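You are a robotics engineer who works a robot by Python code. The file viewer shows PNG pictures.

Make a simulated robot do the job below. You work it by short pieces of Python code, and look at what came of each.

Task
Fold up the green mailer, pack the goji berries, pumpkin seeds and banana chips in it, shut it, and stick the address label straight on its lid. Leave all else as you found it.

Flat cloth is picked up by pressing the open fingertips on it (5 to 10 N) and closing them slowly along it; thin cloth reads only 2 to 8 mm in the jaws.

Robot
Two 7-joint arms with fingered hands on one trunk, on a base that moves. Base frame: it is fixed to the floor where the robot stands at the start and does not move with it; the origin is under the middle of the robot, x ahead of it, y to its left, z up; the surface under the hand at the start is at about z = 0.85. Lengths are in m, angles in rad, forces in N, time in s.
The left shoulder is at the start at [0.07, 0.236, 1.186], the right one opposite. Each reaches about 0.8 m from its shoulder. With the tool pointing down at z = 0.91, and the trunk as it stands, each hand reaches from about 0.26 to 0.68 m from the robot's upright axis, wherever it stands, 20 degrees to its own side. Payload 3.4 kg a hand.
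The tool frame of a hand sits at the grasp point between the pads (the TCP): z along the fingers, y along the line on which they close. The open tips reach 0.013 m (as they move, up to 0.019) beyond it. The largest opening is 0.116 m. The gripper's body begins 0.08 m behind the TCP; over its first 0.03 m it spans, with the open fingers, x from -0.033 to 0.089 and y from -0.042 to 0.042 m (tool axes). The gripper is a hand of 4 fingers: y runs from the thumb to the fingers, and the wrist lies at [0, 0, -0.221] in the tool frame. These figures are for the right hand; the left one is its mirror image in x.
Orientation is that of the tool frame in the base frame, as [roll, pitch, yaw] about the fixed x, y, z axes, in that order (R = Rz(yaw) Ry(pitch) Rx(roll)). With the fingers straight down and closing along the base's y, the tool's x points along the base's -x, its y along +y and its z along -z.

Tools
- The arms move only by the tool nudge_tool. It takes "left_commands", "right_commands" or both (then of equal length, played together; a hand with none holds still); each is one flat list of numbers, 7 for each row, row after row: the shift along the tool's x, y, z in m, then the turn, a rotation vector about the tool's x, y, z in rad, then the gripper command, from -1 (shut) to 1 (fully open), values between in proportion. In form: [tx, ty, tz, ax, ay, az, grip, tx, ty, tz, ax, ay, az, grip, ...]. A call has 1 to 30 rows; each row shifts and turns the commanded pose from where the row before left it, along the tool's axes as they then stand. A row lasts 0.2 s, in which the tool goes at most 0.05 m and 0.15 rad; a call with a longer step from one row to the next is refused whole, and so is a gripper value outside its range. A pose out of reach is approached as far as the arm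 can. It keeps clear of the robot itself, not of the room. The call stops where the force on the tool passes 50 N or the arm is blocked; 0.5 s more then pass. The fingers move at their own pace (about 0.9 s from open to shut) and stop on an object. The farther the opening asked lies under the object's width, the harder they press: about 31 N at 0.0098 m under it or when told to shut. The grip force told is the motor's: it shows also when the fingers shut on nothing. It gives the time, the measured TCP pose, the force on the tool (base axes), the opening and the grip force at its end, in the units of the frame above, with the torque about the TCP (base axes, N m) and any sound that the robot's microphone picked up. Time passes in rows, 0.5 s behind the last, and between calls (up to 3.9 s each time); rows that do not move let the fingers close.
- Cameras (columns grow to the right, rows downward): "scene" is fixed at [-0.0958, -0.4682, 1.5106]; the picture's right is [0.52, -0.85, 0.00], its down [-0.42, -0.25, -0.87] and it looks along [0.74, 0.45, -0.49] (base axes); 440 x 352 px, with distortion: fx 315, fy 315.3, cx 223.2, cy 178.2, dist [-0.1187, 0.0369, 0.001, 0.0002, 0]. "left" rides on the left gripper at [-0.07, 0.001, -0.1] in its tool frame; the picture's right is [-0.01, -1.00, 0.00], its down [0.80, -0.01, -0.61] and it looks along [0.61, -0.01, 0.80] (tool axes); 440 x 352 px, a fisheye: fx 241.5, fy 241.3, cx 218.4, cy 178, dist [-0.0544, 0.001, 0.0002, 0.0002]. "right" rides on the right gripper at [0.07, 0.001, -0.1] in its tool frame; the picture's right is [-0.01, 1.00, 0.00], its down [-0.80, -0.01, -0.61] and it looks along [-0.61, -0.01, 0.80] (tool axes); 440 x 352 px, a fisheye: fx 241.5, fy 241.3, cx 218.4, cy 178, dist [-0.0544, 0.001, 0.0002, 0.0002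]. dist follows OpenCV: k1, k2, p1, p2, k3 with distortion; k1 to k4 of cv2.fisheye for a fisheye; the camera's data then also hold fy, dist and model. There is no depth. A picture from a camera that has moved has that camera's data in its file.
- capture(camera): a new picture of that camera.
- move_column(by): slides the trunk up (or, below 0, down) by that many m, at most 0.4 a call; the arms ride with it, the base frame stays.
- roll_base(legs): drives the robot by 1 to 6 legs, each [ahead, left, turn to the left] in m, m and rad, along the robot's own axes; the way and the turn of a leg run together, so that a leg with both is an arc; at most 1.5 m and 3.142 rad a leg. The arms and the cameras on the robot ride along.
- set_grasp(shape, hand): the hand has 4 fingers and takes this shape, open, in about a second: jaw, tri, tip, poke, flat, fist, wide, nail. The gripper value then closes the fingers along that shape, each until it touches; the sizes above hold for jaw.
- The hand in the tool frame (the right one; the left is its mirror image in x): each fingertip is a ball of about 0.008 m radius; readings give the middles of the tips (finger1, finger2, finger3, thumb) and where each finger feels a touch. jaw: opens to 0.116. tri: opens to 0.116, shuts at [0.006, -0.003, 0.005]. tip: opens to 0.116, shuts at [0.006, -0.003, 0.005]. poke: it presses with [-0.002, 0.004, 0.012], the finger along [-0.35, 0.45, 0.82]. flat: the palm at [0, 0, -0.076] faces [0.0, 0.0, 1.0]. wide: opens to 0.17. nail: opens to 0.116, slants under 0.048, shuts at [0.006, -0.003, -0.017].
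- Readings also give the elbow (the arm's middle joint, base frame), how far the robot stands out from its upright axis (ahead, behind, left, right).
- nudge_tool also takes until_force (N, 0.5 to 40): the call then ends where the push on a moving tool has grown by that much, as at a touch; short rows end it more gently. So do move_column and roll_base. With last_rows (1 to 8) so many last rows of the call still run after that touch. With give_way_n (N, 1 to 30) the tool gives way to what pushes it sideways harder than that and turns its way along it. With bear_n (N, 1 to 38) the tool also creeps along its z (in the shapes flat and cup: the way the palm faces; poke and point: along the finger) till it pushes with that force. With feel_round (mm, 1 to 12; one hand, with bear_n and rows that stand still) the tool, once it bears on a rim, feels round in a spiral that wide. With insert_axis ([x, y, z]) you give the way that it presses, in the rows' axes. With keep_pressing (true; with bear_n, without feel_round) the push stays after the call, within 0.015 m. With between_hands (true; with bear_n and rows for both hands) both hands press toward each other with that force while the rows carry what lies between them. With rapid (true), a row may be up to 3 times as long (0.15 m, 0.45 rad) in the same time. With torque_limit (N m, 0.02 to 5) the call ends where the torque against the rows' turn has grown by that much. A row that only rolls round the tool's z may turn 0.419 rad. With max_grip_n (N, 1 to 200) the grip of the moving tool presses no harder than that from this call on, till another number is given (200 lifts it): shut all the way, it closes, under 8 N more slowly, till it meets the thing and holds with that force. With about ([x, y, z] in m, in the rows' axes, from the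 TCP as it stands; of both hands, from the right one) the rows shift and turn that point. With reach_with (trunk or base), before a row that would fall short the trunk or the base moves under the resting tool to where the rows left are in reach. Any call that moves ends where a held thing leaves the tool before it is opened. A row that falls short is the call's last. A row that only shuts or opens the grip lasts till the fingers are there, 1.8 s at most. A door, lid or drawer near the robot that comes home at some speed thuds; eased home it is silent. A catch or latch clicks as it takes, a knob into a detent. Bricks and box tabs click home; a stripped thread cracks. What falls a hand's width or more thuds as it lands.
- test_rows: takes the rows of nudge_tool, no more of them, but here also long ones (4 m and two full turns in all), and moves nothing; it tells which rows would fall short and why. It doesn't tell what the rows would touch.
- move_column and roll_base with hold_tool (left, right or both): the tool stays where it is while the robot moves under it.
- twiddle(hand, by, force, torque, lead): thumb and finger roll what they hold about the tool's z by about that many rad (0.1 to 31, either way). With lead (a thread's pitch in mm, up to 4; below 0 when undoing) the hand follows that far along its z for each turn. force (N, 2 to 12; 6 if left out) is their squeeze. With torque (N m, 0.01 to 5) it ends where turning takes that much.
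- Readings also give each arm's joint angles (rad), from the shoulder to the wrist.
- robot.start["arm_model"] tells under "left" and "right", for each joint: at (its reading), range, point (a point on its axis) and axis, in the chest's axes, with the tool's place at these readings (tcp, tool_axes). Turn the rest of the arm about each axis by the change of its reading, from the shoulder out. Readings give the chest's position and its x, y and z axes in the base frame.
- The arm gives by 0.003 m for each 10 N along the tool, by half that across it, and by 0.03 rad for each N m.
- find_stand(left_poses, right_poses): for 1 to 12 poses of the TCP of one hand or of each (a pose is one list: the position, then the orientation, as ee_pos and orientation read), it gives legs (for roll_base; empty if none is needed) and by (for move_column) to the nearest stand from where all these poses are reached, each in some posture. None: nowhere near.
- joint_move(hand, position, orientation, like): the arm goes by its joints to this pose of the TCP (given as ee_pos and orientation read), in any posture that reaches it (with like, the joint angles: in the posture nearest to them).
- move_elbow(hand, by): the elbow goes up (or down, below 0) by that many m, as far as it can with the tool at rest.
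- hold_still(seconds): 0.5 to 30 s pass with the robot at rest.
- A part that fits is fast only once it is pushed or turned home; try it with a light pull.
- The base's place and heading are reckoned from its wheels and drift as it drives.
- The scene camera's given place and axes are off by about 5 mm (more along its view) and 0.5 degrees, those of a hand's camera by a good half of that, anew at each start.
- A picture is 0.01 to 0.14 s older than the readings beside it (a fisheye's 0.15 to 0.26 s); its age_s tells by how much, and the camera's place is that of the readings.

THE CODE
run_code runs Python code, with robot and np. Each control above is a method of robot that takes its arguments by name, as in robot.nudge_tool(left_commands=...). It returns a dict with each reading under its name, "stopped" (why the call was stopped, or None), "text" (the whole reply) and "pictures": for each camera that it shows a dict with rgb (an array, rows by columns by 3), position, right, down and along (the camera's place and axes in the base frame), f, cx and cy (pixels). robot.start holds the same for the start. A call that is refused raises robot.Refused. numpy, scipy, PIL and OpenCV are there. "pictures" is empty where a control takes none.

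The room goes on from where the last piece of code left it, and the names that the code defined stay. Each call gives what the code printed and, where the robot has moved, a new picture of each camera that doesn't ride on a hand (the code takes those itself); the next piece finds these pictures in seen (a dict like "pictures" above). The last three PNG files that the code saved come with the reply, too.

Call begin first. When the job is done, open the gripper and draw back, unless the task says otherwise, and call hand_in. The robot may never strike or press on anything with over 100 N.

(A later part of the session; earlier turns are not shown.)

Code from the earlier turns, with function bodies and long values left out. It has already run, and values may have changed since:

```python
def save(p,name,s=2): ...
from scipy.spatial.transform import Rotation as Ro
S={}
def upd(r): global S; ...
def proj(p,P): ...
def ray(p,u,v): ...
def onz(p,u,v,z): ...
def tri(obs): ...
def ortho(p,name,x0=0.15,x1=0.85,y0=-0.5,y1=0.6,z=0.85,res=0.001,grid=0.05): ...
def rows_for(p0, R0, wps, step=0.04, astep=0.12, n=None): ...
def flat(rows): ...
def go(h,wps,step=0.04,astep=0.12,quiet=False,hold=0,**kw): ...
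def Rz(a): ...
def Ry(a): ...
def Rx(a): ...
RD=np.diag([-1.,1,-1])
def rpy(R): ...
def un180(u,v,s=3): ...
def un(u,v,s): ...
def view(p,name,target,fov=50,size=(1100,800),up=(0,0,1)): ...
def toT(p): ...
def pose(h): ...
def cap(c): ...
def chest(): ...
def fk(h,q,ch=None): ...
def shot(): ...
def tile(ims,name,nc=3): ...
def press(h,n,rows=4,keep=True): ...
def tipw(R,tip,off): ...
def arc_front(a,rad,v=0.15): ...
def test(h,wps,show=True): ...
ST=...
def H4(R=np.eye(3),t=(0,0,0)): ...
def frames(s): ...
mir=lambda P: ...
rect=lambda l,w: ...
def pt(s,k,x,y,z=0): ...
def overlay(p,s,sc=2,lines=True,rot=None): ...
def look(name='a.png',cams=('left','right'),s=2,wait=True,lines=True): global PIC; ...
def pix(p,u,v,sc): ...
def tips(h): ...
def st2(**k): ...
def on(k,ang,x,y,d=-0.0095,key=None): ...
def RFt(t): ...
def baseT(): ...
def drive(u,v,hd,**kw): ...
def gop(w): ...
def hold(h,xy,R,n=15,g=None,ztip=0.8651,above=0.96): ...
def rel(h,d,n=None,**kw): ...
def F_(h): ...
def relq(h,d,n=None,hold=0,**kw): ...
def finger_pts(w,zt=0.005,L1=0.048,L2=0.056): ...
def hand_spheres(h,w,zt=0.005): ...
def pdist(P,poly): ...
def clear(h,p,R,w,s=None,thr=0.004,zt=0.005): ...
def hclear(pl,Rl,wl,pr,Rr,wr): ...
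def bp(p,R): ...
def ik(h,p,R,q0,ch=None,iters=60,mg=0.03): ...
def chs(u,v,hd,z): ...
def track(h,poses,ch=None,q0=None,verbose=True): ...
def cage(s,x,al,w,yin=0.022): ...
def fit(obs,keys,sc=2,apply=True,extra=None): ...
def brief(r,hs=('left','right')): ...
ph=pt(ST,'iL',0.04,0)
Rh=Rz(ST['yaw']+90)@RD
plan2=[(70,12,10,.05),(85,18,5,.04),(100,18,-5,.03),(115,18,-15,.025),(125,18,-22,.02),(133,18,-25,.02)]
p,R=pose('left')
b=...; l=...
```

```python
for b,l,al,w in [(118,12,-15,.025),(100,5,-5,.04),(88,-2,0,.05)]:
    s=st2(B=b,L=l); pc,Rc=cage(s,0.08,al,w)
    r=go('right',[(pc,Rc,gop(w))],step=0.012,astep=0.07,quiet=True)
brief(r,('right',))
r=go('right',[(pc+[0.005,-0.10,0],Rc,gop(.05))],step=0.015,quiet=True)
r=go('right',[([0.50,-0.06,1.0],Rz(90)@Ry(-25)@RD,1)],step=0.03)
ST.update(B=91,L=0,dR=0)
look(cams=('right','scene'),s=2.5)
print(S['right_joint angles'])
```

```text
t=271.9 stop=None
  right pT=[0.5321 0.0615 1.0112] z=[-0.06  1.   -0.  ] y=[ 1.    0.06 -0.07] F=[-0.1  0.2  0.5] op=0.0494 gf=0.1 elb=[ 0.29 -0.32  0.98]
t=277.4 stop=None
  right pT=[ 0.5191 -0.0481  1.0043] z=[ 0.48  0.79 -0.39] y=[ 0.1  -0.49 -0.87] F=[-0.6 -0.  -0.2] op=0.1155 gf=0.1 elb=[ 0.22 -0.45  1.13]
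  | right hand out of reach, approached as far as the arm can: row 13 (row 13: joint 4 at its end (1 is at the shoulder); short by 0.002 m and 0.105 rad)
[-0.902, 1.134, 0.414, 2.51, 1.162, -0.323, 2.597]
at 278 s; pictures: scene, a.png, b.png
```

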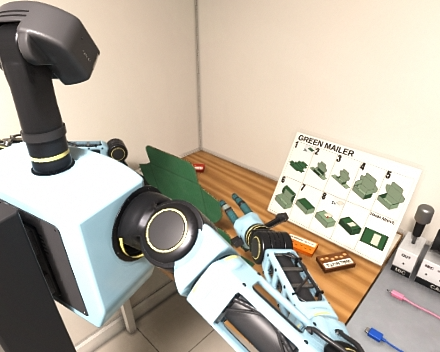

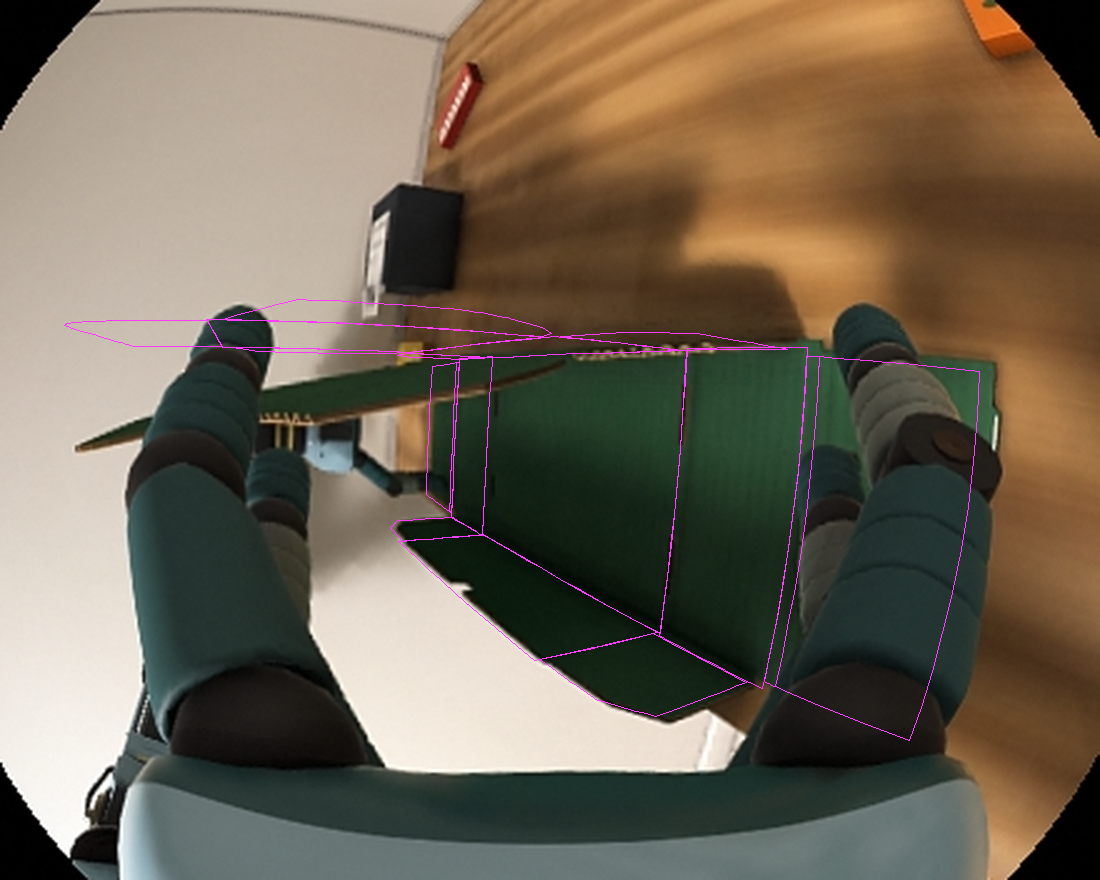

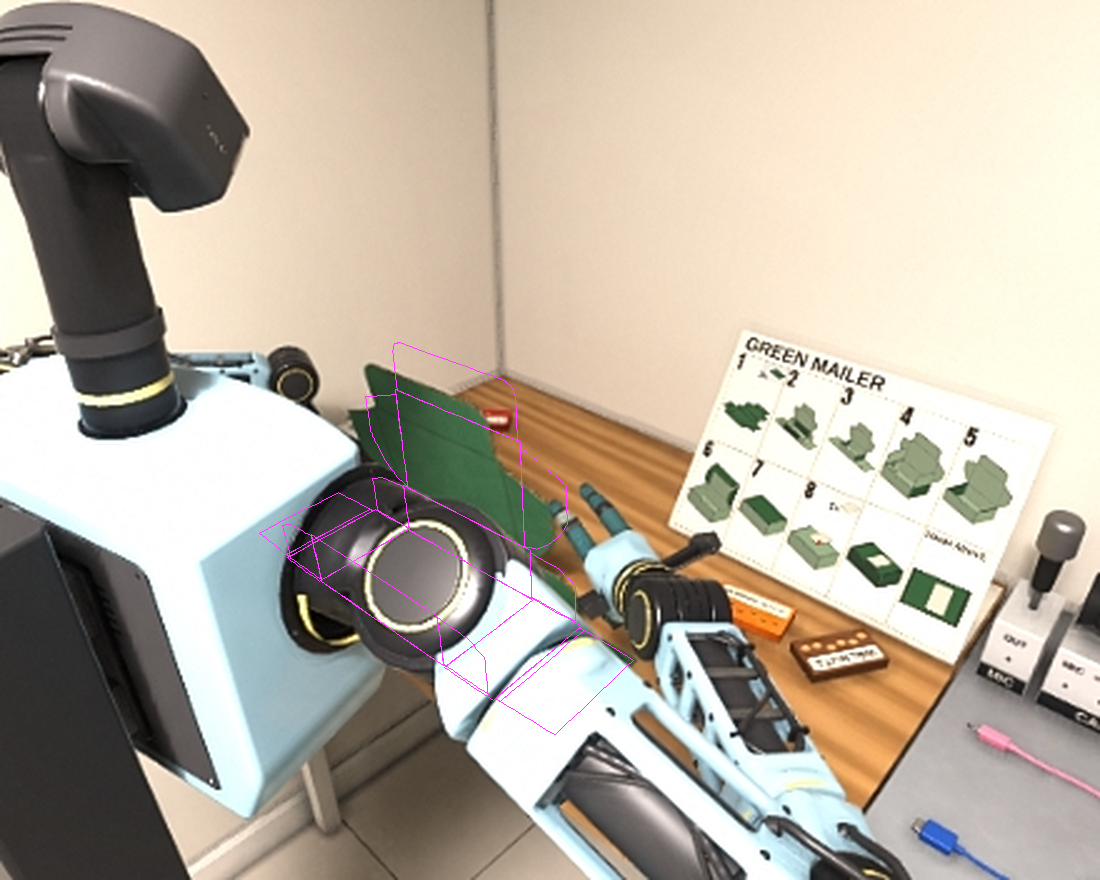

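```python
R_,S_=PIC['right'],PIC['scene']
fit([(R_,'T',.068,-.097,78,449),(R_,'eFR',.0715,-.059,668,722),(R_,'eFL',.0715,.059,394,527),(R_,'iR',.0755,.071,995,362),(R_,'sR',.0775,.078,820,340),(R_,'B',.0775,-.118,572,357),(S_,'T',.068,.097,368,366),(S_,'dL',.068,-.119,349,410)],['u','v','yaw','F','B','L'],2.5)
def ang(R1,R2): return np.degrees(np.linalg.norm(Ro.from_matrix(R1.T@R2).as_rotvec()))
p,R=pose('right')
r=go('right',[(p+[0.06,-0.06,0.02],R)])
Rt=Rx(35)@RD
p,R=pose('right'); print(ang(R,Rt), Ro.from_matrix(R.T@Rt).as_rotvec())
track('right',[(p,R@Rz(-80)),(np.array([0.56,-0.12,1.02]),R@Rz(-160)),(np.array([0.54,-0.12,1.02]),Rt)])
```

```text
{'u': 0.4643, 'v': 0.1868, 'yaw': 3.8605, 'F': 85.1092, 'B': 100.7273, 'L': 1.309} [-3.8  0.9 -0.2  0.6  2.2 -1.3  0.5 -0.5 -0.  -0.6 -3.2  0.3 -0.7 -1.6  0.2 -0.2]
t=280.0 stop=None
  right pT=[ 0.5806 -0.1079  1.0236] z=[ 0.48  0.79 -0.39] y=[ 0.1  -0.49 -0.87] F=[-0.1 -0.1 -0.7] op=0.1155 gf=0.0 elb=[ 0.22 -0.45  1.12]
179.14045246359612 [-0.7978  0.71    2.9385]
   right 0 [-0.65  0.99  0.48  2.28  1.7  -0.64  0.71] elb [ 0.21 -0.44  1.09] wr [ 0.47 -0.28  1.11]
   right 0 [-0.68  0.82  0.55  2.33  1.67 -0.77 -0.75] elb [ 0.18 -0.42  1.06] wr [ 0.45 -0.29  1.11]
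   right 0 [-0.45  1.58  0.4   2.12  2.   -1.09 -0.86] elb [ 0.31 -0.45  1.22] wr [ 0.54 -0.25  1.2 ]
at 280 s; pictures: scene
```

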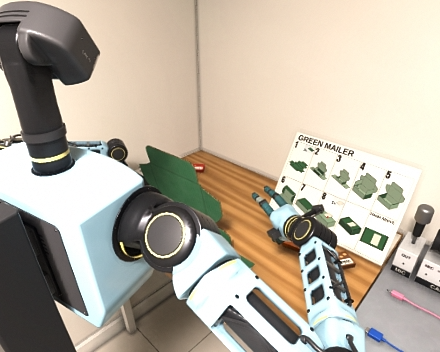

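```python
def cage2(s,x,al,w,yin=0.022):
    # inner finger pair touches the flap's inner face
    p,R=cage(s,x,al,w,yin); M=frames(s)['L']
    tipi=p+R@np.array([0,-(w/2+0.008),0.005]); L=M[:3,:3].T@(tipi-M[:3,3])
    return p+M[:3,:3]@(np.array([x,-0.109-yin,0.0095])-L),R
pc,Rc=cage(st2(),0.085,0,0.05); pc=pc+Rc@np.array([0,0.022,0])
print(ang(pose('right')[1],Rc), clear('right',pc,Rc,0.05))
r=go('right',[(pc+[0.02,-0.13,0.01],Rc,gop(0.05))],step=0.03)
print(S['right_joint angles'])
r=go('right',[(pc+[0.005,-0.075,0],Rc)],step=0.02,quiet=True)
look(cams=('right',))
```

```text
96.56596599443677 {}
t=283.5 stop=None
  right pT=[ 0.5373 -0.0759  1.0207] z=[-0.07  1.   -0.  ] y=[0.98 0.07 0.21] F=[-0.1 -0.1  0.3] op=0.0501 gf=0.2 elb=[ 0.26 -0.35  0.99]
[-0.147, 0.583, 0.234, 1.81, 2.154, -1.426, -0.03]
at 285 s; pictures: scene, a.png
```

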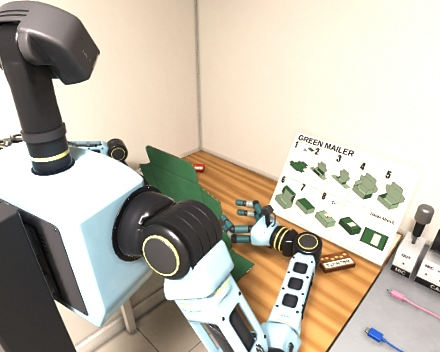

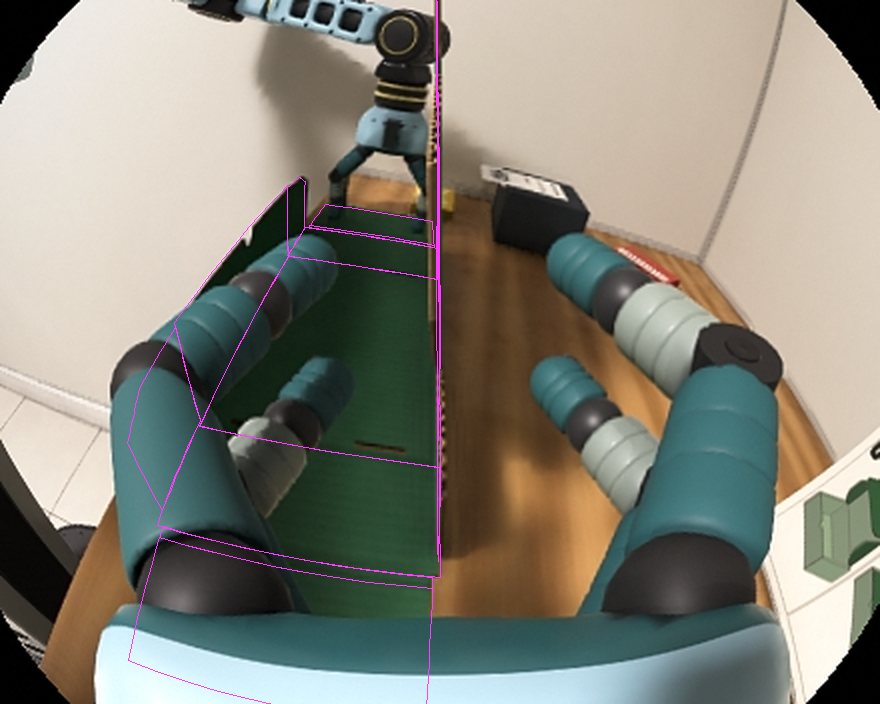

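```python
r=go('right',[(pc,Rc)],step=0.015,quiet=True)
for b,l in [(88,-6),(76,-12),(66,-16)]:
    p2,R2=cage2(st2(B=b,L=l),0.085,0,0.05); r=go('right',[(p2,R2)],step=0.012,astep=0.07,until_force=6,hold=2)
pic1=cap('right'); overlay(pic1,st2(B=66,L=-16)).save('b.png')
def centre_cage(b,l):
    p,R=cage(st2(B=b,L=l),0.085,0,0.05); return p+R@np.array([0,0.022,0]),R
r=go('right',[centre_cage(78,-8),centre_cage(90,0)],step=0.012,astep=0.07,quiet=True)
p,R=pose('right'); r=go('right',[(p+R@np.array([0,0,-0.08]),R)],step=0.02,quiet=True)
ST.update(B=90,L=0); look(cams=('right',))
```

```text
t=290.1 stop=None
  right pT=[0.5863 0.0596 1.0112] z=[-0.06  1.    0.  ] y=[ 0.99  0.06 -0.14] F=[-1.5  0.7  0.3] op=0.0506 gf=0.0 elb=[ 0.32 -0.28  0.98]
t=292.6 stop=None
  right pT=[0.6266 0.0606 0.9941] z=[-0.07  1.    0.  ] y=[ 0.9   0.06 -0.44] F=[ 0.3  0.8 -0.2] op=0.0496 gf=0.1 elb=[ 0.35 -0.26  0.99]
  | right_touch: [-, -, -, [0.0195, -0.0247, 0.0048]]
t=294.6 stop=None
  right pT=[0.6554 0.0649 0.974 ] z=[-0.07  1.   -0.  ] y=[ 0.76  0.05 -0.64] F=[-1.2  0.3  0.6] op=0.0496 gf=0.1 elb=[ 0.38 -0.24  1.  ]
  | right_touch: [-, -, -, [0.0201, -0.0251, 0.0048]]
at 299 s; pictures: scene, b.png, a.png
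```

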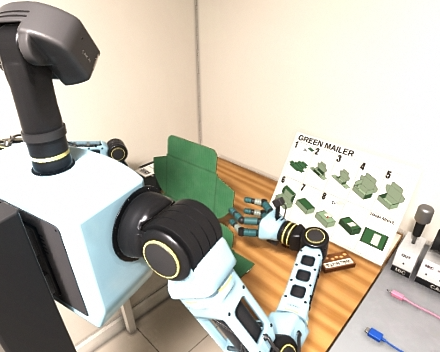

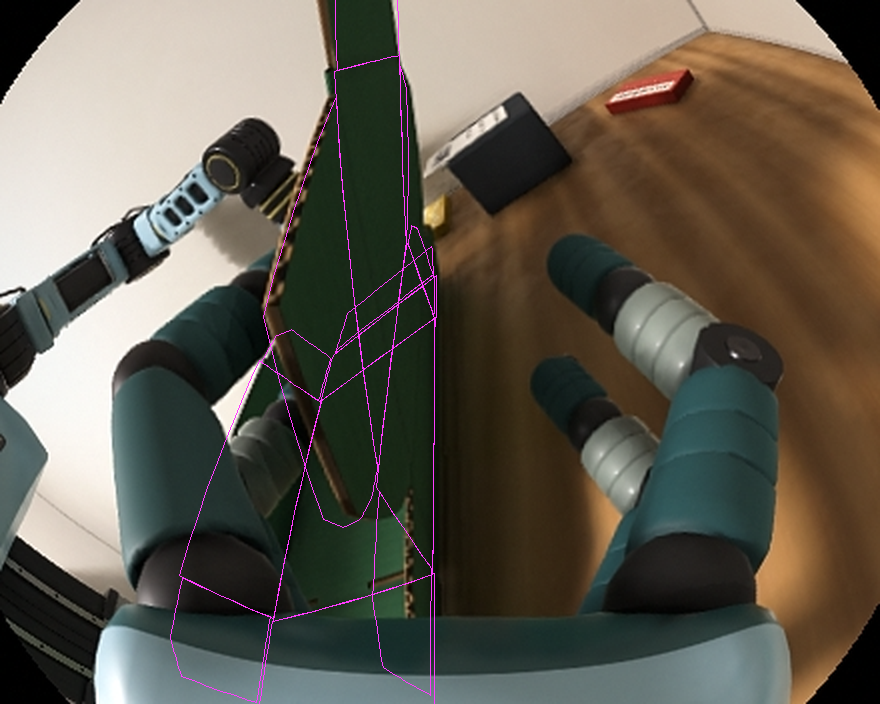

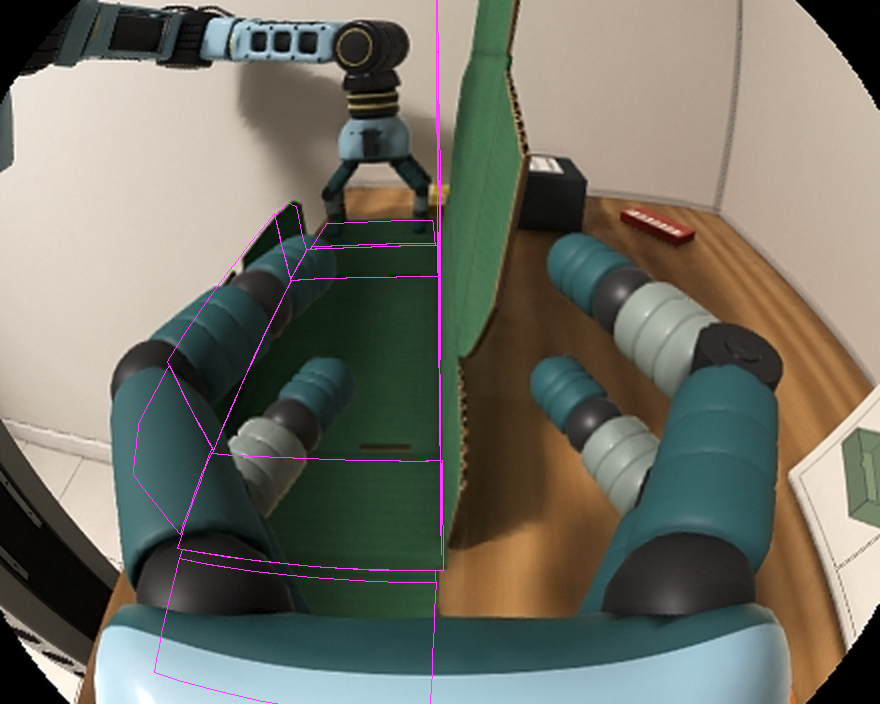

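```python
R_=PIC['right']
fit([(R_,'dR',.068,.119,527,155),(R_,'L',.15,-.109,509,62),(R_,'B',.0775,-.118,462,360),(R_,'eBR',.0715,.003,450,548),(R_,'base',.024,-.114,360,446),(R_,'base',.056,-.114,411,447),(R_,'eFL',.0715,.059,303,206)],['u','v','B','L','dR','F'],2)
p,R=pose('right')
Rt=Rx(40)@RD; print(ang(R,Rt))
r=go('right',[(p+[0,-0.1,0.03],R),([0.52,-0.25,1.05],Rt)],step=0.03)
print(S['right_joint angles'])
r=press('left',4,keep=False)
def moved(s0,s1,p,R):
    M=frames(s1)['base']@np.linalg.inv(frames(s0)['base']); return M[:3,:3]@p+M[:3,3],M[:3,:3]@R
s1=st2(u=0.475,v=0.04,yaw=0); p,R=moved(ST,s1,*pose('left'))
r=go('left',[(p,R)],step=0.008,bear_n=4)
ST.update(s1)
look(cams=('left','scene'))
```

```text
{'u': 0.467, 'v': 0.1913, 'B': 83.3777, 'L': -0.2826, 'dR': 0.2837, 'F': 88.7818} [-0.4  2.2  0.3 -1.8  0.3 -2.5 -1.3 -0.   1.   0.9  0.4  0.6 -0.1 -0.6]
98.6375773248105
t=303.7 stop=None
  right pT=[ 0.5196 -0.2498  1.0533] z=[-0.    0.64 -0.77] y=[0.01 0.77 0.64] F=[-0.3 -0.4  0.3] op=0.0502 gf=0.0 elb=[ 0.25 -0.44  1.09]
[-0.428, 1.019, 0.826, 1.988, 1.888, -1.775, -1.061]
t=304.7 stop=None
  left pT=[0.4479 0.4348 0.8647] z=[ 0.  0. -1.] y=[-1.   -0.06 -0.  ] F=[0.  0.9 4. ] op=0.0901 gf=0.7 elb=[0.16 0.52 1.15]
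  | left_touch: [-, [0.0185, 0.0574, 0.0111], [0.0163, -0.0543, 0.0136], -]
t=309.3 stop=None
  left pT=[0.4727 0.2863 0.8655] z=[ 0.    0.01 -1.  ] y=[-1. -0. -0.] F=[0.2 1.5 4.4] op=0.0886 gf=0.7 elb=[0.24 0.48 1.12]
  | left_touch: [-, [0.0203, 0.0567, 0.0117], [0.0196, -0.0566, 0.0115], [-0.0166, -0.0557, 0.0108]]
at 310 s; pictures: scene, a.png, b.png
```

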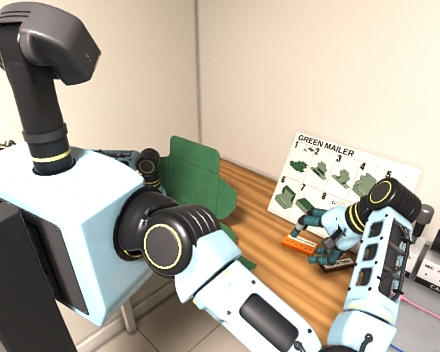

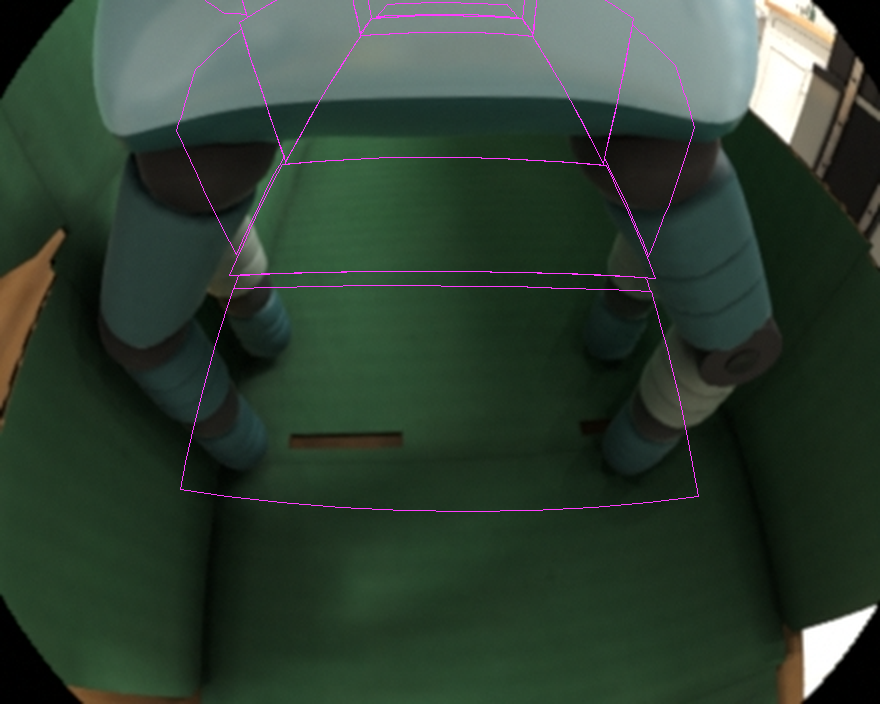

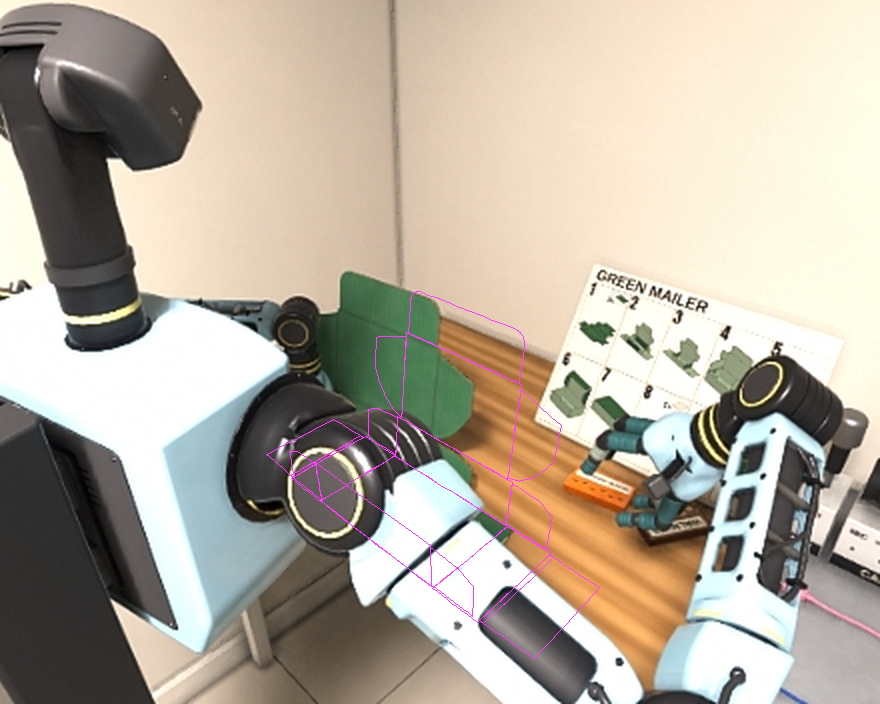

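```python
ST.update(u=0.467,v=0.1913,yaw=3.86)
p,R=pose('left')
r=go('left',[(p+[0,0,0.012],R,gop(0.045))],hold=2,quiet=True)
r=go('left',[(p+[-0.02,0,0.13],R)],step=0.02,quiet=True)
Rp=Rz(ST['yaw'])@Rz(90)@RD; pp=pt(ST,'F',0.042,0)
r=go('left',[(pp+[0,0,0.085],Rp)],step=0.02)
look(cams=('left',))
```

```text
t=315.2 stop=None
  left pT=[0.3881 0.1859 0.9792] z=[ 0.  0. -1.] y=[-1.   -0.07 -0.  ] F=[-0.1  0.3  0.3] op=0.0438 gf=0.1 elb=[0.27 0.46 1.15]
at 316 s; pictures: scene, a.png
```

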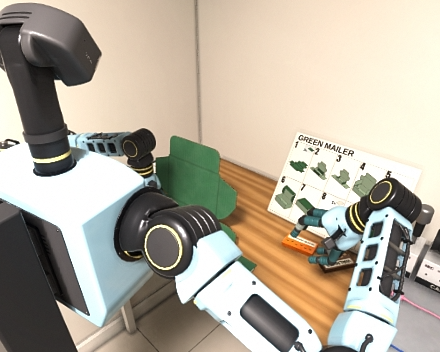

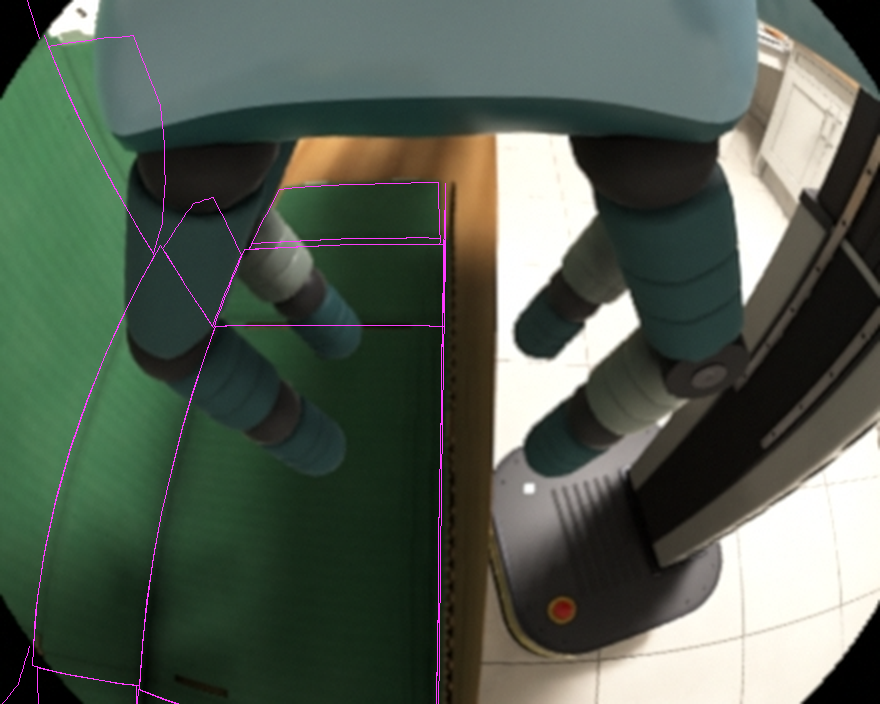

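```python
pp=pt(ST,'F',0.042,0)+[-0.001,0,0]
r=go('left',[(pp,Rp)],step=0.015,until_force=5,quiet=True)
r=go('left',[(pose('left')[0],None,-1)],hold=2)
p0,R0=pose('left'); s1=st2(u=0.475,v=0.04,yaw=0); p1,R1=moved(ST,s1,p0,R0)
up=np.array([-0.006,0,0.018])
test('left',[(p0+up,Ry(-8)@R0),(p1+up,Ry(-8)@R1),(p1,R1)])
r=go('left',[(p0+up,Ry(-8)@R0),(p1+up,Ry(-8)@R1),(p1+[0,0,0.006],R1)],step=0.012,astep=0.05)
r=go('left',[(p1+[0,0,-0.005],R1)],step=0.003,until_force=2)
ST.update(s1)
look(cams=('left','right'))
```

```text
t=322.0 stop=None
  left pT=[0.3899 0.1864 0.8928] z=[-0.   -0.01 -1.  ] y=[-1.   -0.07  0.  ] F=[ 0.1 -0.7  0. ] op=0.0002 gf=31.2 elb=[0.25 0.46 1.11]
  | left_touch: [[-0.0187, 0.0027, 0.0044], [0.0192, 0.0029, 0.0043], [0.0186, -0.0001, 0.0045], [-0.0195, -0.0002, 0.0028]]
every row is in reach
t=326.5 stop=None
  left pT=[0.3974 0.0396 0.8997] z=[ 0.   -0.01 -1.  ] y=[-1.  0. -0.] F=[ 0.6 -0.9 -0.4] op=0.0002 gf=30.7 elb=[0.32 0.34 1.09]
  | left_touch: [[-0.019, 0.0029, 0.0037], [0.0191, 0.0027, 0.0044], [0.0194, -0.0001, 0.0048], [-0.0186, 0.0008, 0.0036]]
t=327.9 stop=stopped in row 4 (left hand): the force on the tool changed by as much as w
  left pT=[0.3969 0.038  0.8903] z=[ 0.   -0.01 -1.  ] y=[-1. -0. -0.] F=[1.2 0.7 0. ] op=0.0002 gf=30.8 elb=[0.33 0.34 1.09]
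  | left_touch: [[-0.0183, 0.0032, 0.0044], [0.0196, 0.0028, 0.0042], [0.0191, 0.0, 0.0054], [-0.0193, -0.0003, 0.0036]]
at 328 s; pictures: scene, a.png, b.png
```

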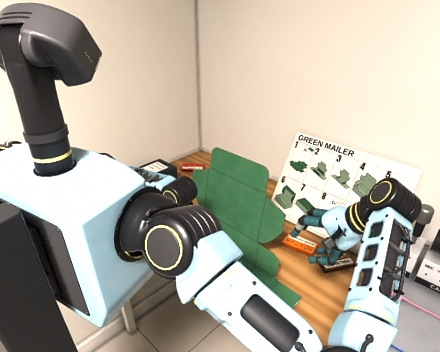

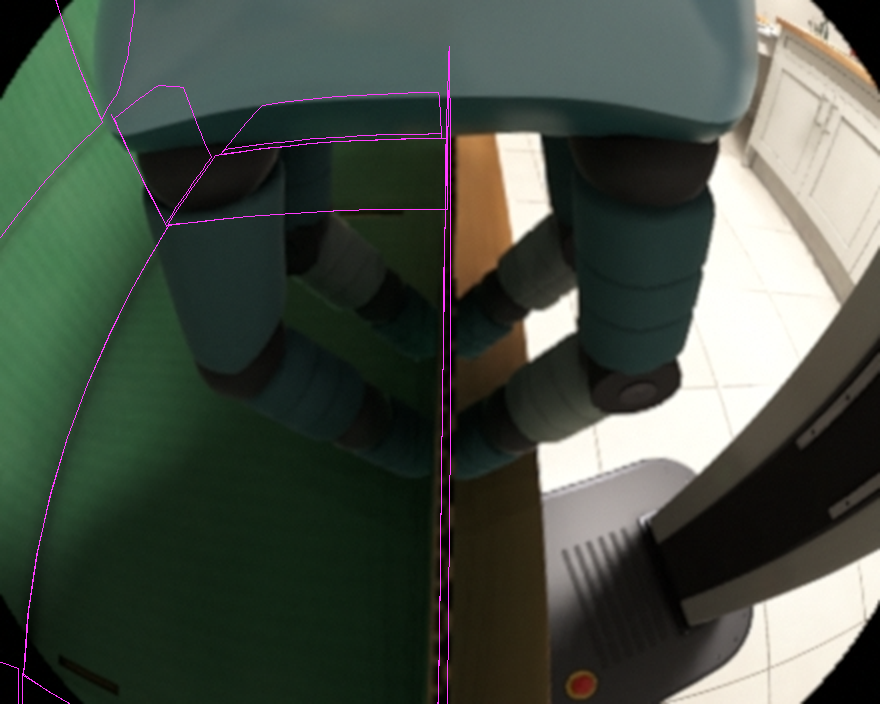

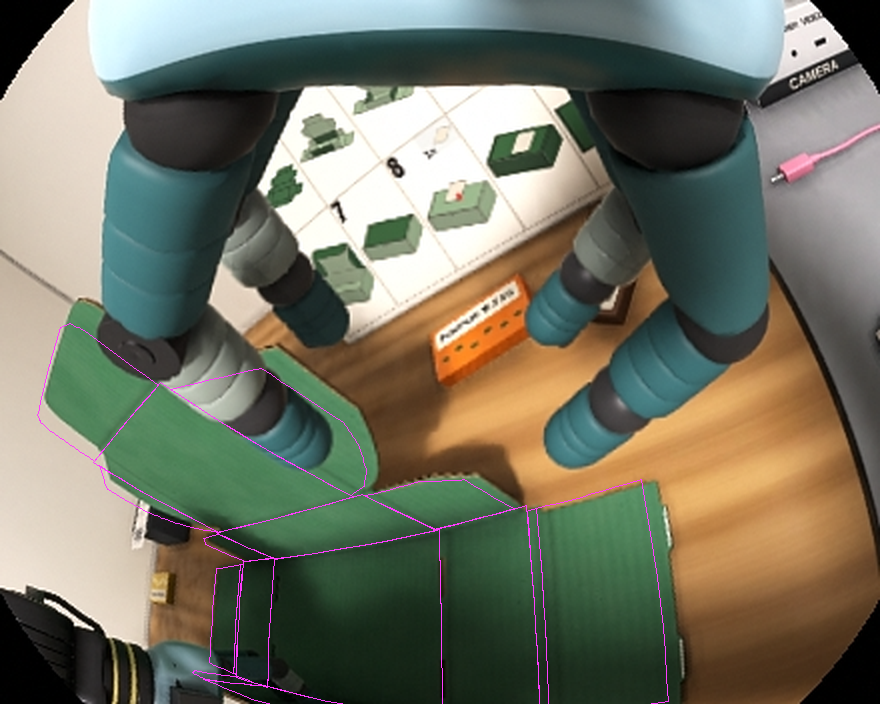

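```python
p,R=pose('left'); c=pt(ST,'F',0,0)
r=go('left',[(c+Ry(10)@(p-c),Ry(10)@R)],step=0.004,astep=0.05,quiet=True)
r=go('left',[(c+Ry(2)@(p-c),Ry(2)@R)],step=0.004,astep=0.05,quiet=True)
r=go('left',[(pose('left')[0],None,gop(0.045))],hold=2,quiet=True)
r=go('left',[(p+[0,0,0.085],R),([0.42,0.22,1.03],Rz(135)@RD),([0.46,0.36,1.05],Rx(-25)@Rz(180)@RD,1)],step=0.03)
r=go('right',[([0.50,-0.28,1.05],Rx(25)@RD,1)],quiet=True)
r=drive(0.03,0.04,0)
r=go('left',[([0.36,0.26,1.05],Rz(-25)@Ry(-10)@Rz(180)@RD,1)],quiet=True)
r=go('right',[([0.36,-0.18,1.05],Rz(25)@Ry(-10)@RD,1)],quiet=True)
brief(r); print(S['left_joint angles'],S['right_joint angles'])
ST.update(F=90,L=-5)
look(cams=('left','right'))
```

```text
t=337.6 stop=None
  left pT=[0.4624 0.3607 1.0504] z=[ 0.01 -0.42 -0.91] y=[-0.   -0.91  0.42] F=[ 0.8 -0.9 -0.4] op=0.1158 gf=0.0 elb=[0.17 0.53 1.19]
t=342.0 stop=None
  left pT=[0.4969 0.2592 1.0506] z=[-0.11 -0.41 -0.91] y=[-0.26 -0.87  0.42] F=[ 0.6 -0.3 -0.5] op=0.1158 gf=0.0 elb=[0.26 0.5  1.19]
  right pT=[ 0.3513 -0.367   1.0527] z=[ 0.12  0.41 -0.91] y=[0.25 0.87 0.42] F=[-0.2  0.5 -0.5] op=0.1148 gf=0.1 elb=[ 0.05 -0.45  1.12]
(np.float64(0.03670332894768129), np.float64(0.0384717512489138), np.float64(-1.120733508495853)) [0.532, 0.263, 0.537, 0.561]
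t=345.3 stop=None
  left pT=[0.3693 0.2605 1.0513] z=[ 0.14 -0.1  -0.99] y=[-0.41 -0.91  0.03] F=[-0.5 -0.  -1.4] op=0.1158 gf=0.0 elb=[0.18 0.54 1.21]
  right pT=[ 0.357  -0.2171  1.0507] z=[ 0.13  0.14 -0.98] y=[-0.3   0.95  0.09] F=[-0.5 -0.5  0.3] op=0.1148 gf=0.0 elb=[ 0.13 -0.47  1.22]
  | right hand out of reach, approached as far as the arm can: row 6 (row 6: joint 4 at its end (1 is at the shoulder); short by 0.009 m and 0.035 rad)
[1.292, 1.422, -1.045, 2.513, 1.67, -1.597, -0.892] [-0.557, 1.581, 0.789, 2.513, 1.738, -1.51, -0.927]
at 346 s; pictures: scene, a.png, b.png
```

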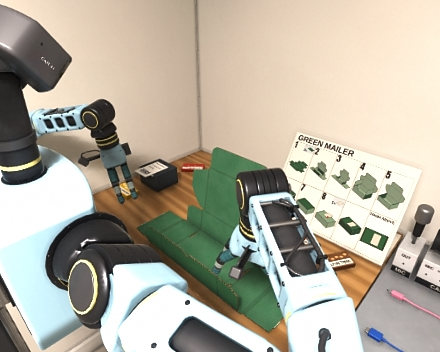

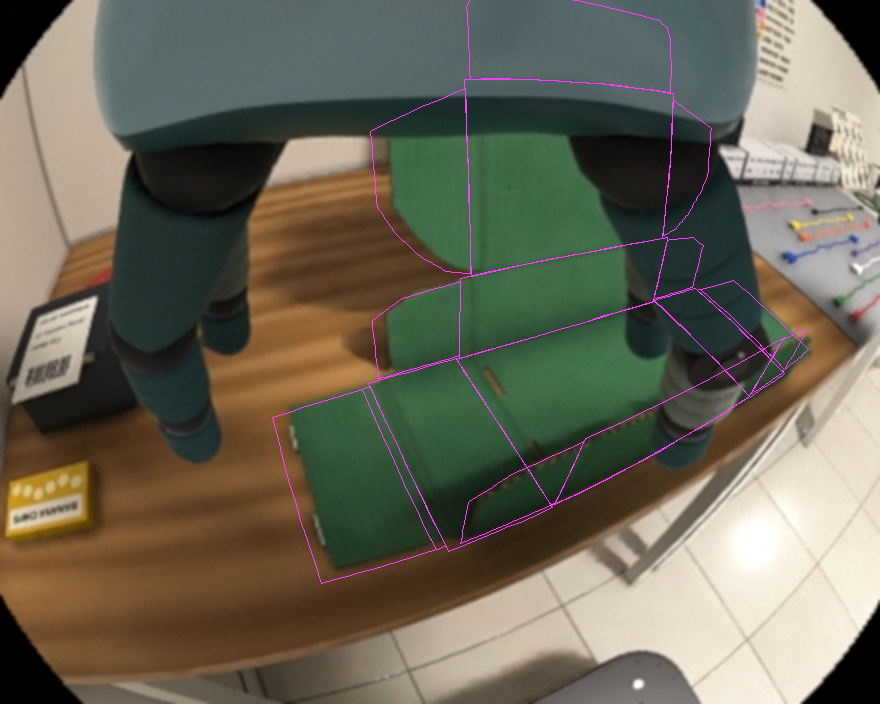

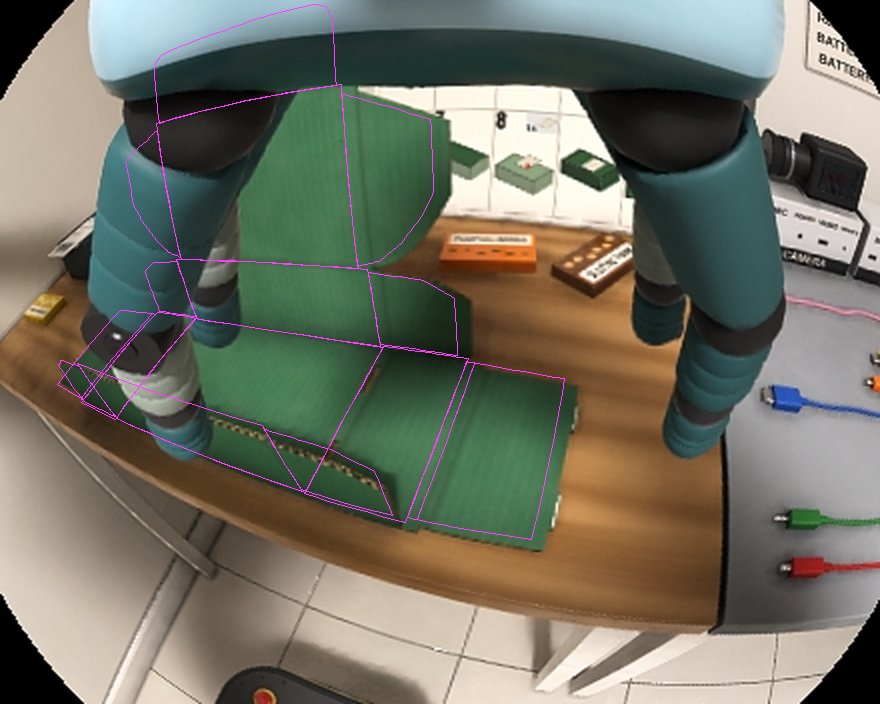

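```python
R_,L_=PIC['right'],PIC['left']
fit([(L_,'iL',.0755,-.071,290,404),(L_,'iL',.0755,.071,334,567),(L_,'eBL',.0715,-.059,385,318),(L_,'eBL',.0715,-.003,392,372),(L_,'eFL',.0715,.059,478,503),(L_,'eFL',.0715,.003,472,535),
     (R_,'iR',.0755,-.071,543,548),(R_,'iR',.0755,.071,577,383),(R_,'eFR',.0715,-.059,383,485),(R_,'eFR',.0715,-.003,400,522),(R_,'eBR',.0715,.059,470,300),(R_,'dR',.068,.119,450,120)],['u','v','yaw','F','B','L'],2)
def BX(a,b,c,s=None):
    s=s or ST; return np.array([s['u'],s['v'],0.85])+Rz(s['yaw'])@np.array([a,b,c])
def Rside(h,t,s=None):
    # hand pointing inward, tilt t from vertical, y along u, camera on top
    s=s or ST
    return Rz(s['yaw'])@(Rz(-90)@Ry(t)@RD if h=='right' else Rz(-90)@Ry(-t)@RD)
for h in('right','left'):
    R=Rside(h,68); print(h,R.T, ang(R,pose(h)[1]))
    sg=1 if h=='left' else -1
    track(h,[(BX(0,sg*0.26,0.12),R),(BX(0,sg*0.17,0.04),R),(BX(0,sg*0.08,0.04),R)])
```

```text
{'u': 0.4753, 'v': 0.0296, 'yaw': -1.046, 'F': 84.7268, 'B': 84.8565, 'L': -11.7895} [ 2.8 -1.7  1.2 -1.8 -0.3  2.   0.9  0.6 -2.7  2.3  0.9  1.2 -0.   0.2 -0.  -0.6 -0.  -1.1 -1.5 -0.3  1.6 -1.2 -0.   0.2]
right [[ 0.0068  0.3745  0.9272]
 [ 0.9998 -0.0183  0.    ]
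 [ 0.0169  0.927  -0.3746]] 122.90417553472395
   right 32 [-1.12  1.77  0.66  1.7   2.83 -1.07 -0.32] elb [ 0.17 -0.47  1.23] wr [ 0.44 -0.42  1.09]
   right 72 [-1.12  1.95  0.52  1.93  2.83 -0.62 -0.3 ] elb [ 0.21 -0.45  1.24] wr [ 0.42 -0.33  1.06]
   right 89 [-1.12  2.22  0.58  2.05  2.83 -0.34 -0.07] elb [ 0.27 -0.41  1.27] wr [ 0.42 -0.23  1.08]
left [[ 0.0068  0.3745 -0.9272]
 [ 0.9998 -0.0183  0.    ]
 [-0.0169 -0.927  -0.3746]] 128.19185384487318
   left 0 [ 0.89  1.28 -1.24  1.48  2.67 -1.28 -0.26] elb [0.2  0.52 1.16] wr [0.48 0.49 1.05]
   left 0 [ 0.79  1.08 -1.31  1.48  2.61 -1.03 -0.31] elb [0.23 0.5  1.11] wr [0.48 0.4  0.97]
   left 0 [ 0.83  0.94 -1.36  1.59  2.52 -0.82 -0.17] elb [0.25 0.47 1.1 ] wr [0.48 0.31 0.97]
at 346 s; pictures: none, as the robot has not moved
```

```python
r=drive(-0.035,0.03,0)
def jmove(h,p,R,like=None):
    b=bp(p,R); kw={} if like is None else dict(like=[float(x) for x in like])
    r=upd(robot.joint_move(hand=h,position=b[:3],orientation=b[3:],**kw)); brief(r,(h,)); print('  q',S[h+'_joint angles']); return r
r=go('right',[([0.36,-0.24,1.06],Rz(15)@Ry(-15)@RD,-1)],quiet=True)
r=jmove('right',[0.38,-0.22,1.04],Rz(10)@Ry(-20)@RD,[1.0,1.0,-1.2,2.1,1.3,-1.4,-0.5])
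RL=Rz(180+ST['yaw'])@RD
r=go('left',[(BX(0.0,0.035,0.14),RL,gop(0.09))],step=0.03)
look(cams=('left','right'))
```

```text
t=347.5 stop=None
  left pT=[0.2966 0.2576 1.0508] z=[ 0.14 -0.09 -0.99] y=[-0.4  -0.92  0.03] F=[-1.1 -1.2  0.1] op=0.1158 gf=0.1 elb=[0.1  0.53 1.21]
  right pT=[ 0.2901 -0.2207  1.0503] z=[ 0.13  0.14 -0.98] y=[-0.32  0.94  0.1 ] F=[ 0.3 -1.2 -0.9] op=0.1148 gf=0.0 elb=[ 0.06 -0.48  1.22]
(np.float64(-0.033043773416084214), np.float64(0.02896271807732289), np.float64(0.25436519981812467)) [0.387, 0.263, 0.568, 0.574]
t=351.9 stop=None
  right pT=[ 0.3802 -0.2183  1.0396] z=[ 0.34  0.06 -0.94] y=[-0.18  0.98 -0.  ] F=[-0.5 -0.2  0.7] op=0.0000 gf=6.4 elb=[ 0.11 -0.47  1.22]
  q [-1.133, 1.782, 1.321, 2.351, 1.504, -1.396, -0.744]
t=354.6 stop=None
  left pT=[0.4742 0.0645 0.9891] z=[-0.  0. -1.] y=[-0.02 -1.   -0.  ] F=[ 0.  -0.2  0.1] op=0.0902 gf=0.1 elb=[0.3  0.32 1.21]
at 355 s; pictures: scene, a.png, b.png
```

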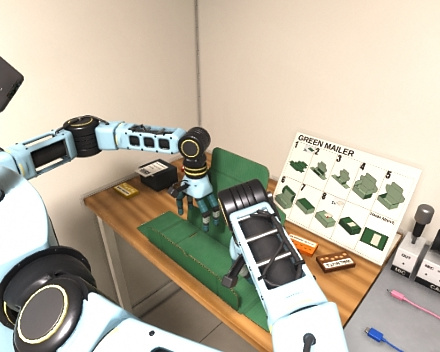

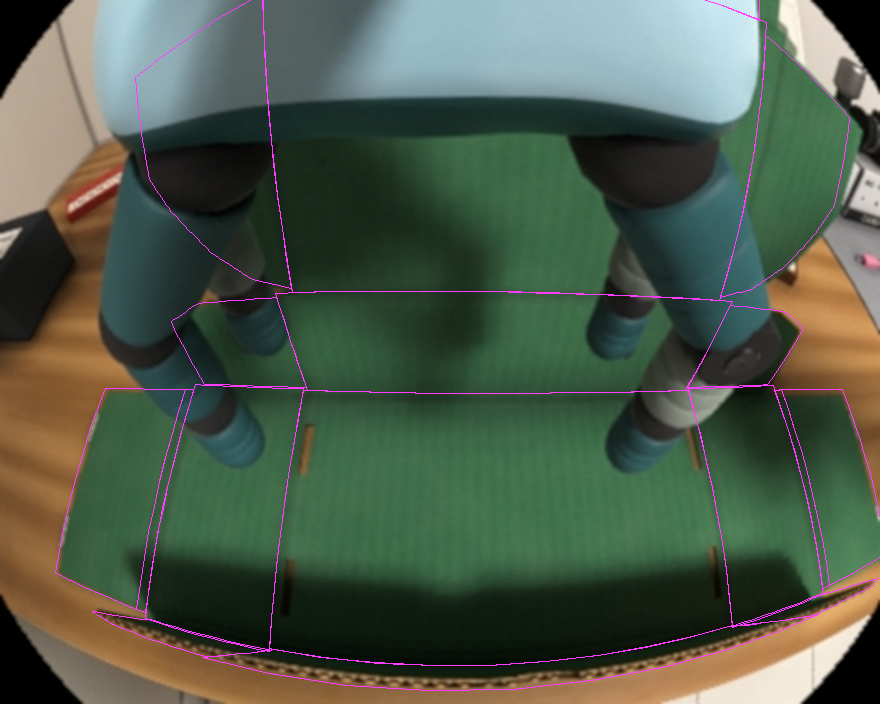

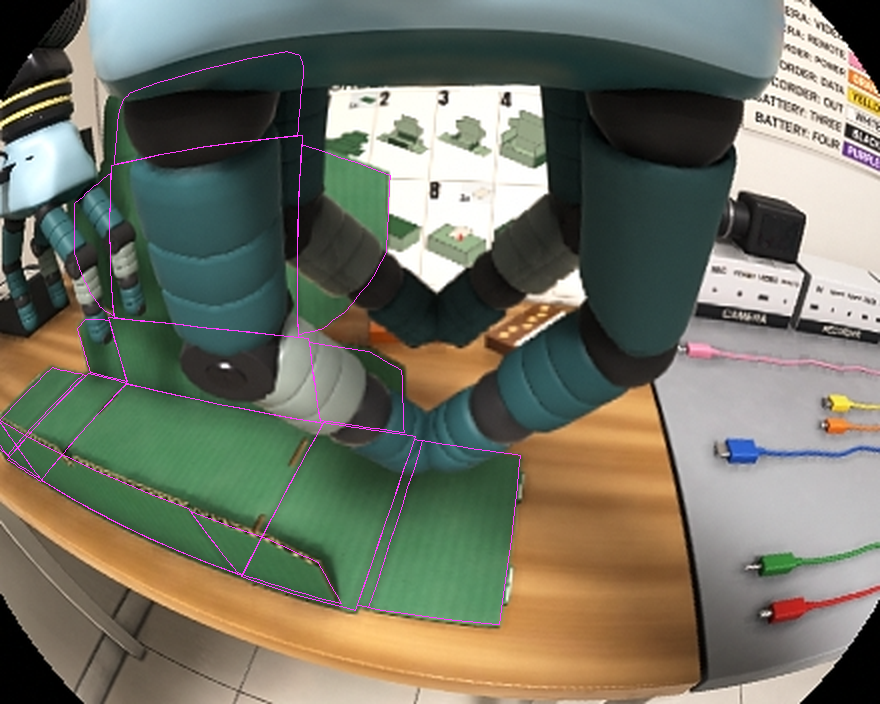

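```python
r=go('right',[([0.40,-0.15,0.98],Rz(10)@Ry(-20)@RD)])
print(S['right_joint angles'])
r=upd(robot.move_elbow(hand='right',by=-0.15)); brief(r,('right',)); print(S['right_joint angles'])
r=hold('left',BX(0.025,0.035,0)[:2],RL,18,above=0.93)
```

```text
t=356.3 stop=None
  right pT=[ 0.3989 -0.1483  0.9774] z=[ 0.33  0.06 -0.94] y=[-0.17  0.98 -0.  ] F=[0.2 0.4 0.5] op=0.0000 gf=31.1 elb=[ 0.19 -0.42  1.28]
[-1.04, 2.173, 0.923, 2.293, 1.323, -1.08, -0.393]
t=357.2 stop=None
  right pT=[ 0.3993 -0.148   0.9774] z=[ 0.33  0.06 -0.94] y=[-0.18  0.98 -0.  ] F=[ 0.2 -0.2  0.5] op=0.0000 gf=31.3 elb=[ 0.19 -0.42  1.27]
  | right hand out of reach, approached as far as the arm can: row 1
[-1.131, 2.138, 1.025, 2.292, 1.302, -1.136, -0.414]
t=361.8 stop=None
  left pT=[0.5025 0.0634 0.8653] z=[ 0.  0. -1.] y=[-0.02 -1.   -0.  ] F=[-0.6 -0.  19.9] op=0.0896 gf=0.0 elb=[0.3  0.28 1.16]
  | left_touch: [[-0.0191, 0.0581, 0.0126], [0.0178, 0.0586, 0.0112], [0.0174, -0.0569, 0.0119], [-0.0183, -0.0577, 0.0127]]
at 362 s; pictures: scene
```

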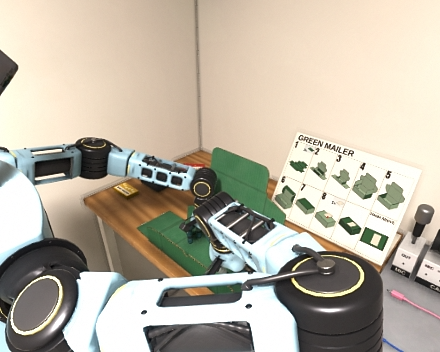

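```python
r=go('right',[([0.39,-0.24,1.05],Rz(10)@Ry(-20)@RD)],quiet=True); print(S['right_joint angles'])
q=np.array(S['right_joint angles']); qa=q.copy(); qa[1]=1.5
sm=q[0]+q[2]
for qq in ([-0.6,1.5,sm+0.6],[0.2,1.4,sm-0.2],[0.9,1.2,sm-0.9]):
    qa=q.copy(); qa[:3]=qq; p,R,pts,_=fk('right',qa); print(np.round(qa,2),p,R[:,2],pts[3])
```

```text
[-0.702, 1.792, 0.813, 2.302, 1.525, -1.271, -0.824]
[-0.6   1.5   0.71  2.3   1.52 -1.27 -0.82] [ 0.3803 -0.2695  1.0396] [ 0.3619  0.2069 -0.9089] [ 0.0501 -0.4854  1.2026]
[ 0.2   1.4  -0.09  2.3   1.52 -1.27 -0.82] [ 0.3836 -0.2242  1.0373] [ 0.3458  0.3305 -0.8781] [ 0.0703 -0.4802  1.1732]
[ 0.9   1.2  -0.79  2.3   1.52 -1.27 -0.82] [ 0.3776 -0.1235  1.047 ] [ 0.2619  0.4638 -0.8463] [ 0.1375 -0.4585  1.1582]
at 364 s; pictures: scene
```

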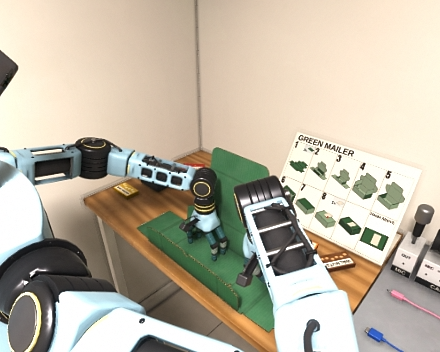

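```python
for qq in ([-0.5,1.45,sm+0.5],[0.2,1.3,sm-0.2],[0.8,1.15,sm-0.85]):
    qa=q.copy(); qa[:3]=qq; p,R,pts,_=fk('right',qa); r=jmove('right',p,R,qa)
```

```text
t=365.1 stop=None
  right pT=[ 0.3789 -0.267   1.0378] z=[ 0.37  0.24 -0.9 ] y=[0.02 0.96 0.27] F=[0.8 0.3 0.2] op=0.0000 gf=30.9 elb=[ 0.04 -0.48  1.19]
  q [-0.429, 1.41, 0.55, 2.311, 1.503, -1.3, -0.834]
t=366.7 stop=None
  right pT=[ 0.3817 -0.2001  1.0403] z=[ 0.34  0.42 -0.84] y=[-0.08  0.9   0.42] F=[-0.8  0.5  0.5] op=0.0000 gf=30.5 elb=[ 0.07 -0.47  1.16]
  q [0.14, 1.314, -0.033, 2.314, 1.529, -1.258, -0.826]
t=368.4 stop=None
  right pT=[ 0.3649 -0.1058  1.037 ] z=[ 0.2   0.51 -0.84] y=[-0.31  0.84  0.44] F=[-0.5 -0.4 -0.1] op=0.0000 gf=30.8 elb=[ 0.14 -0.45  1.14]
  q [0.789, 1.159, -0.712, 2.313, 1.539, -1.278, -0.826]
at 368 s; pictures: scene
```

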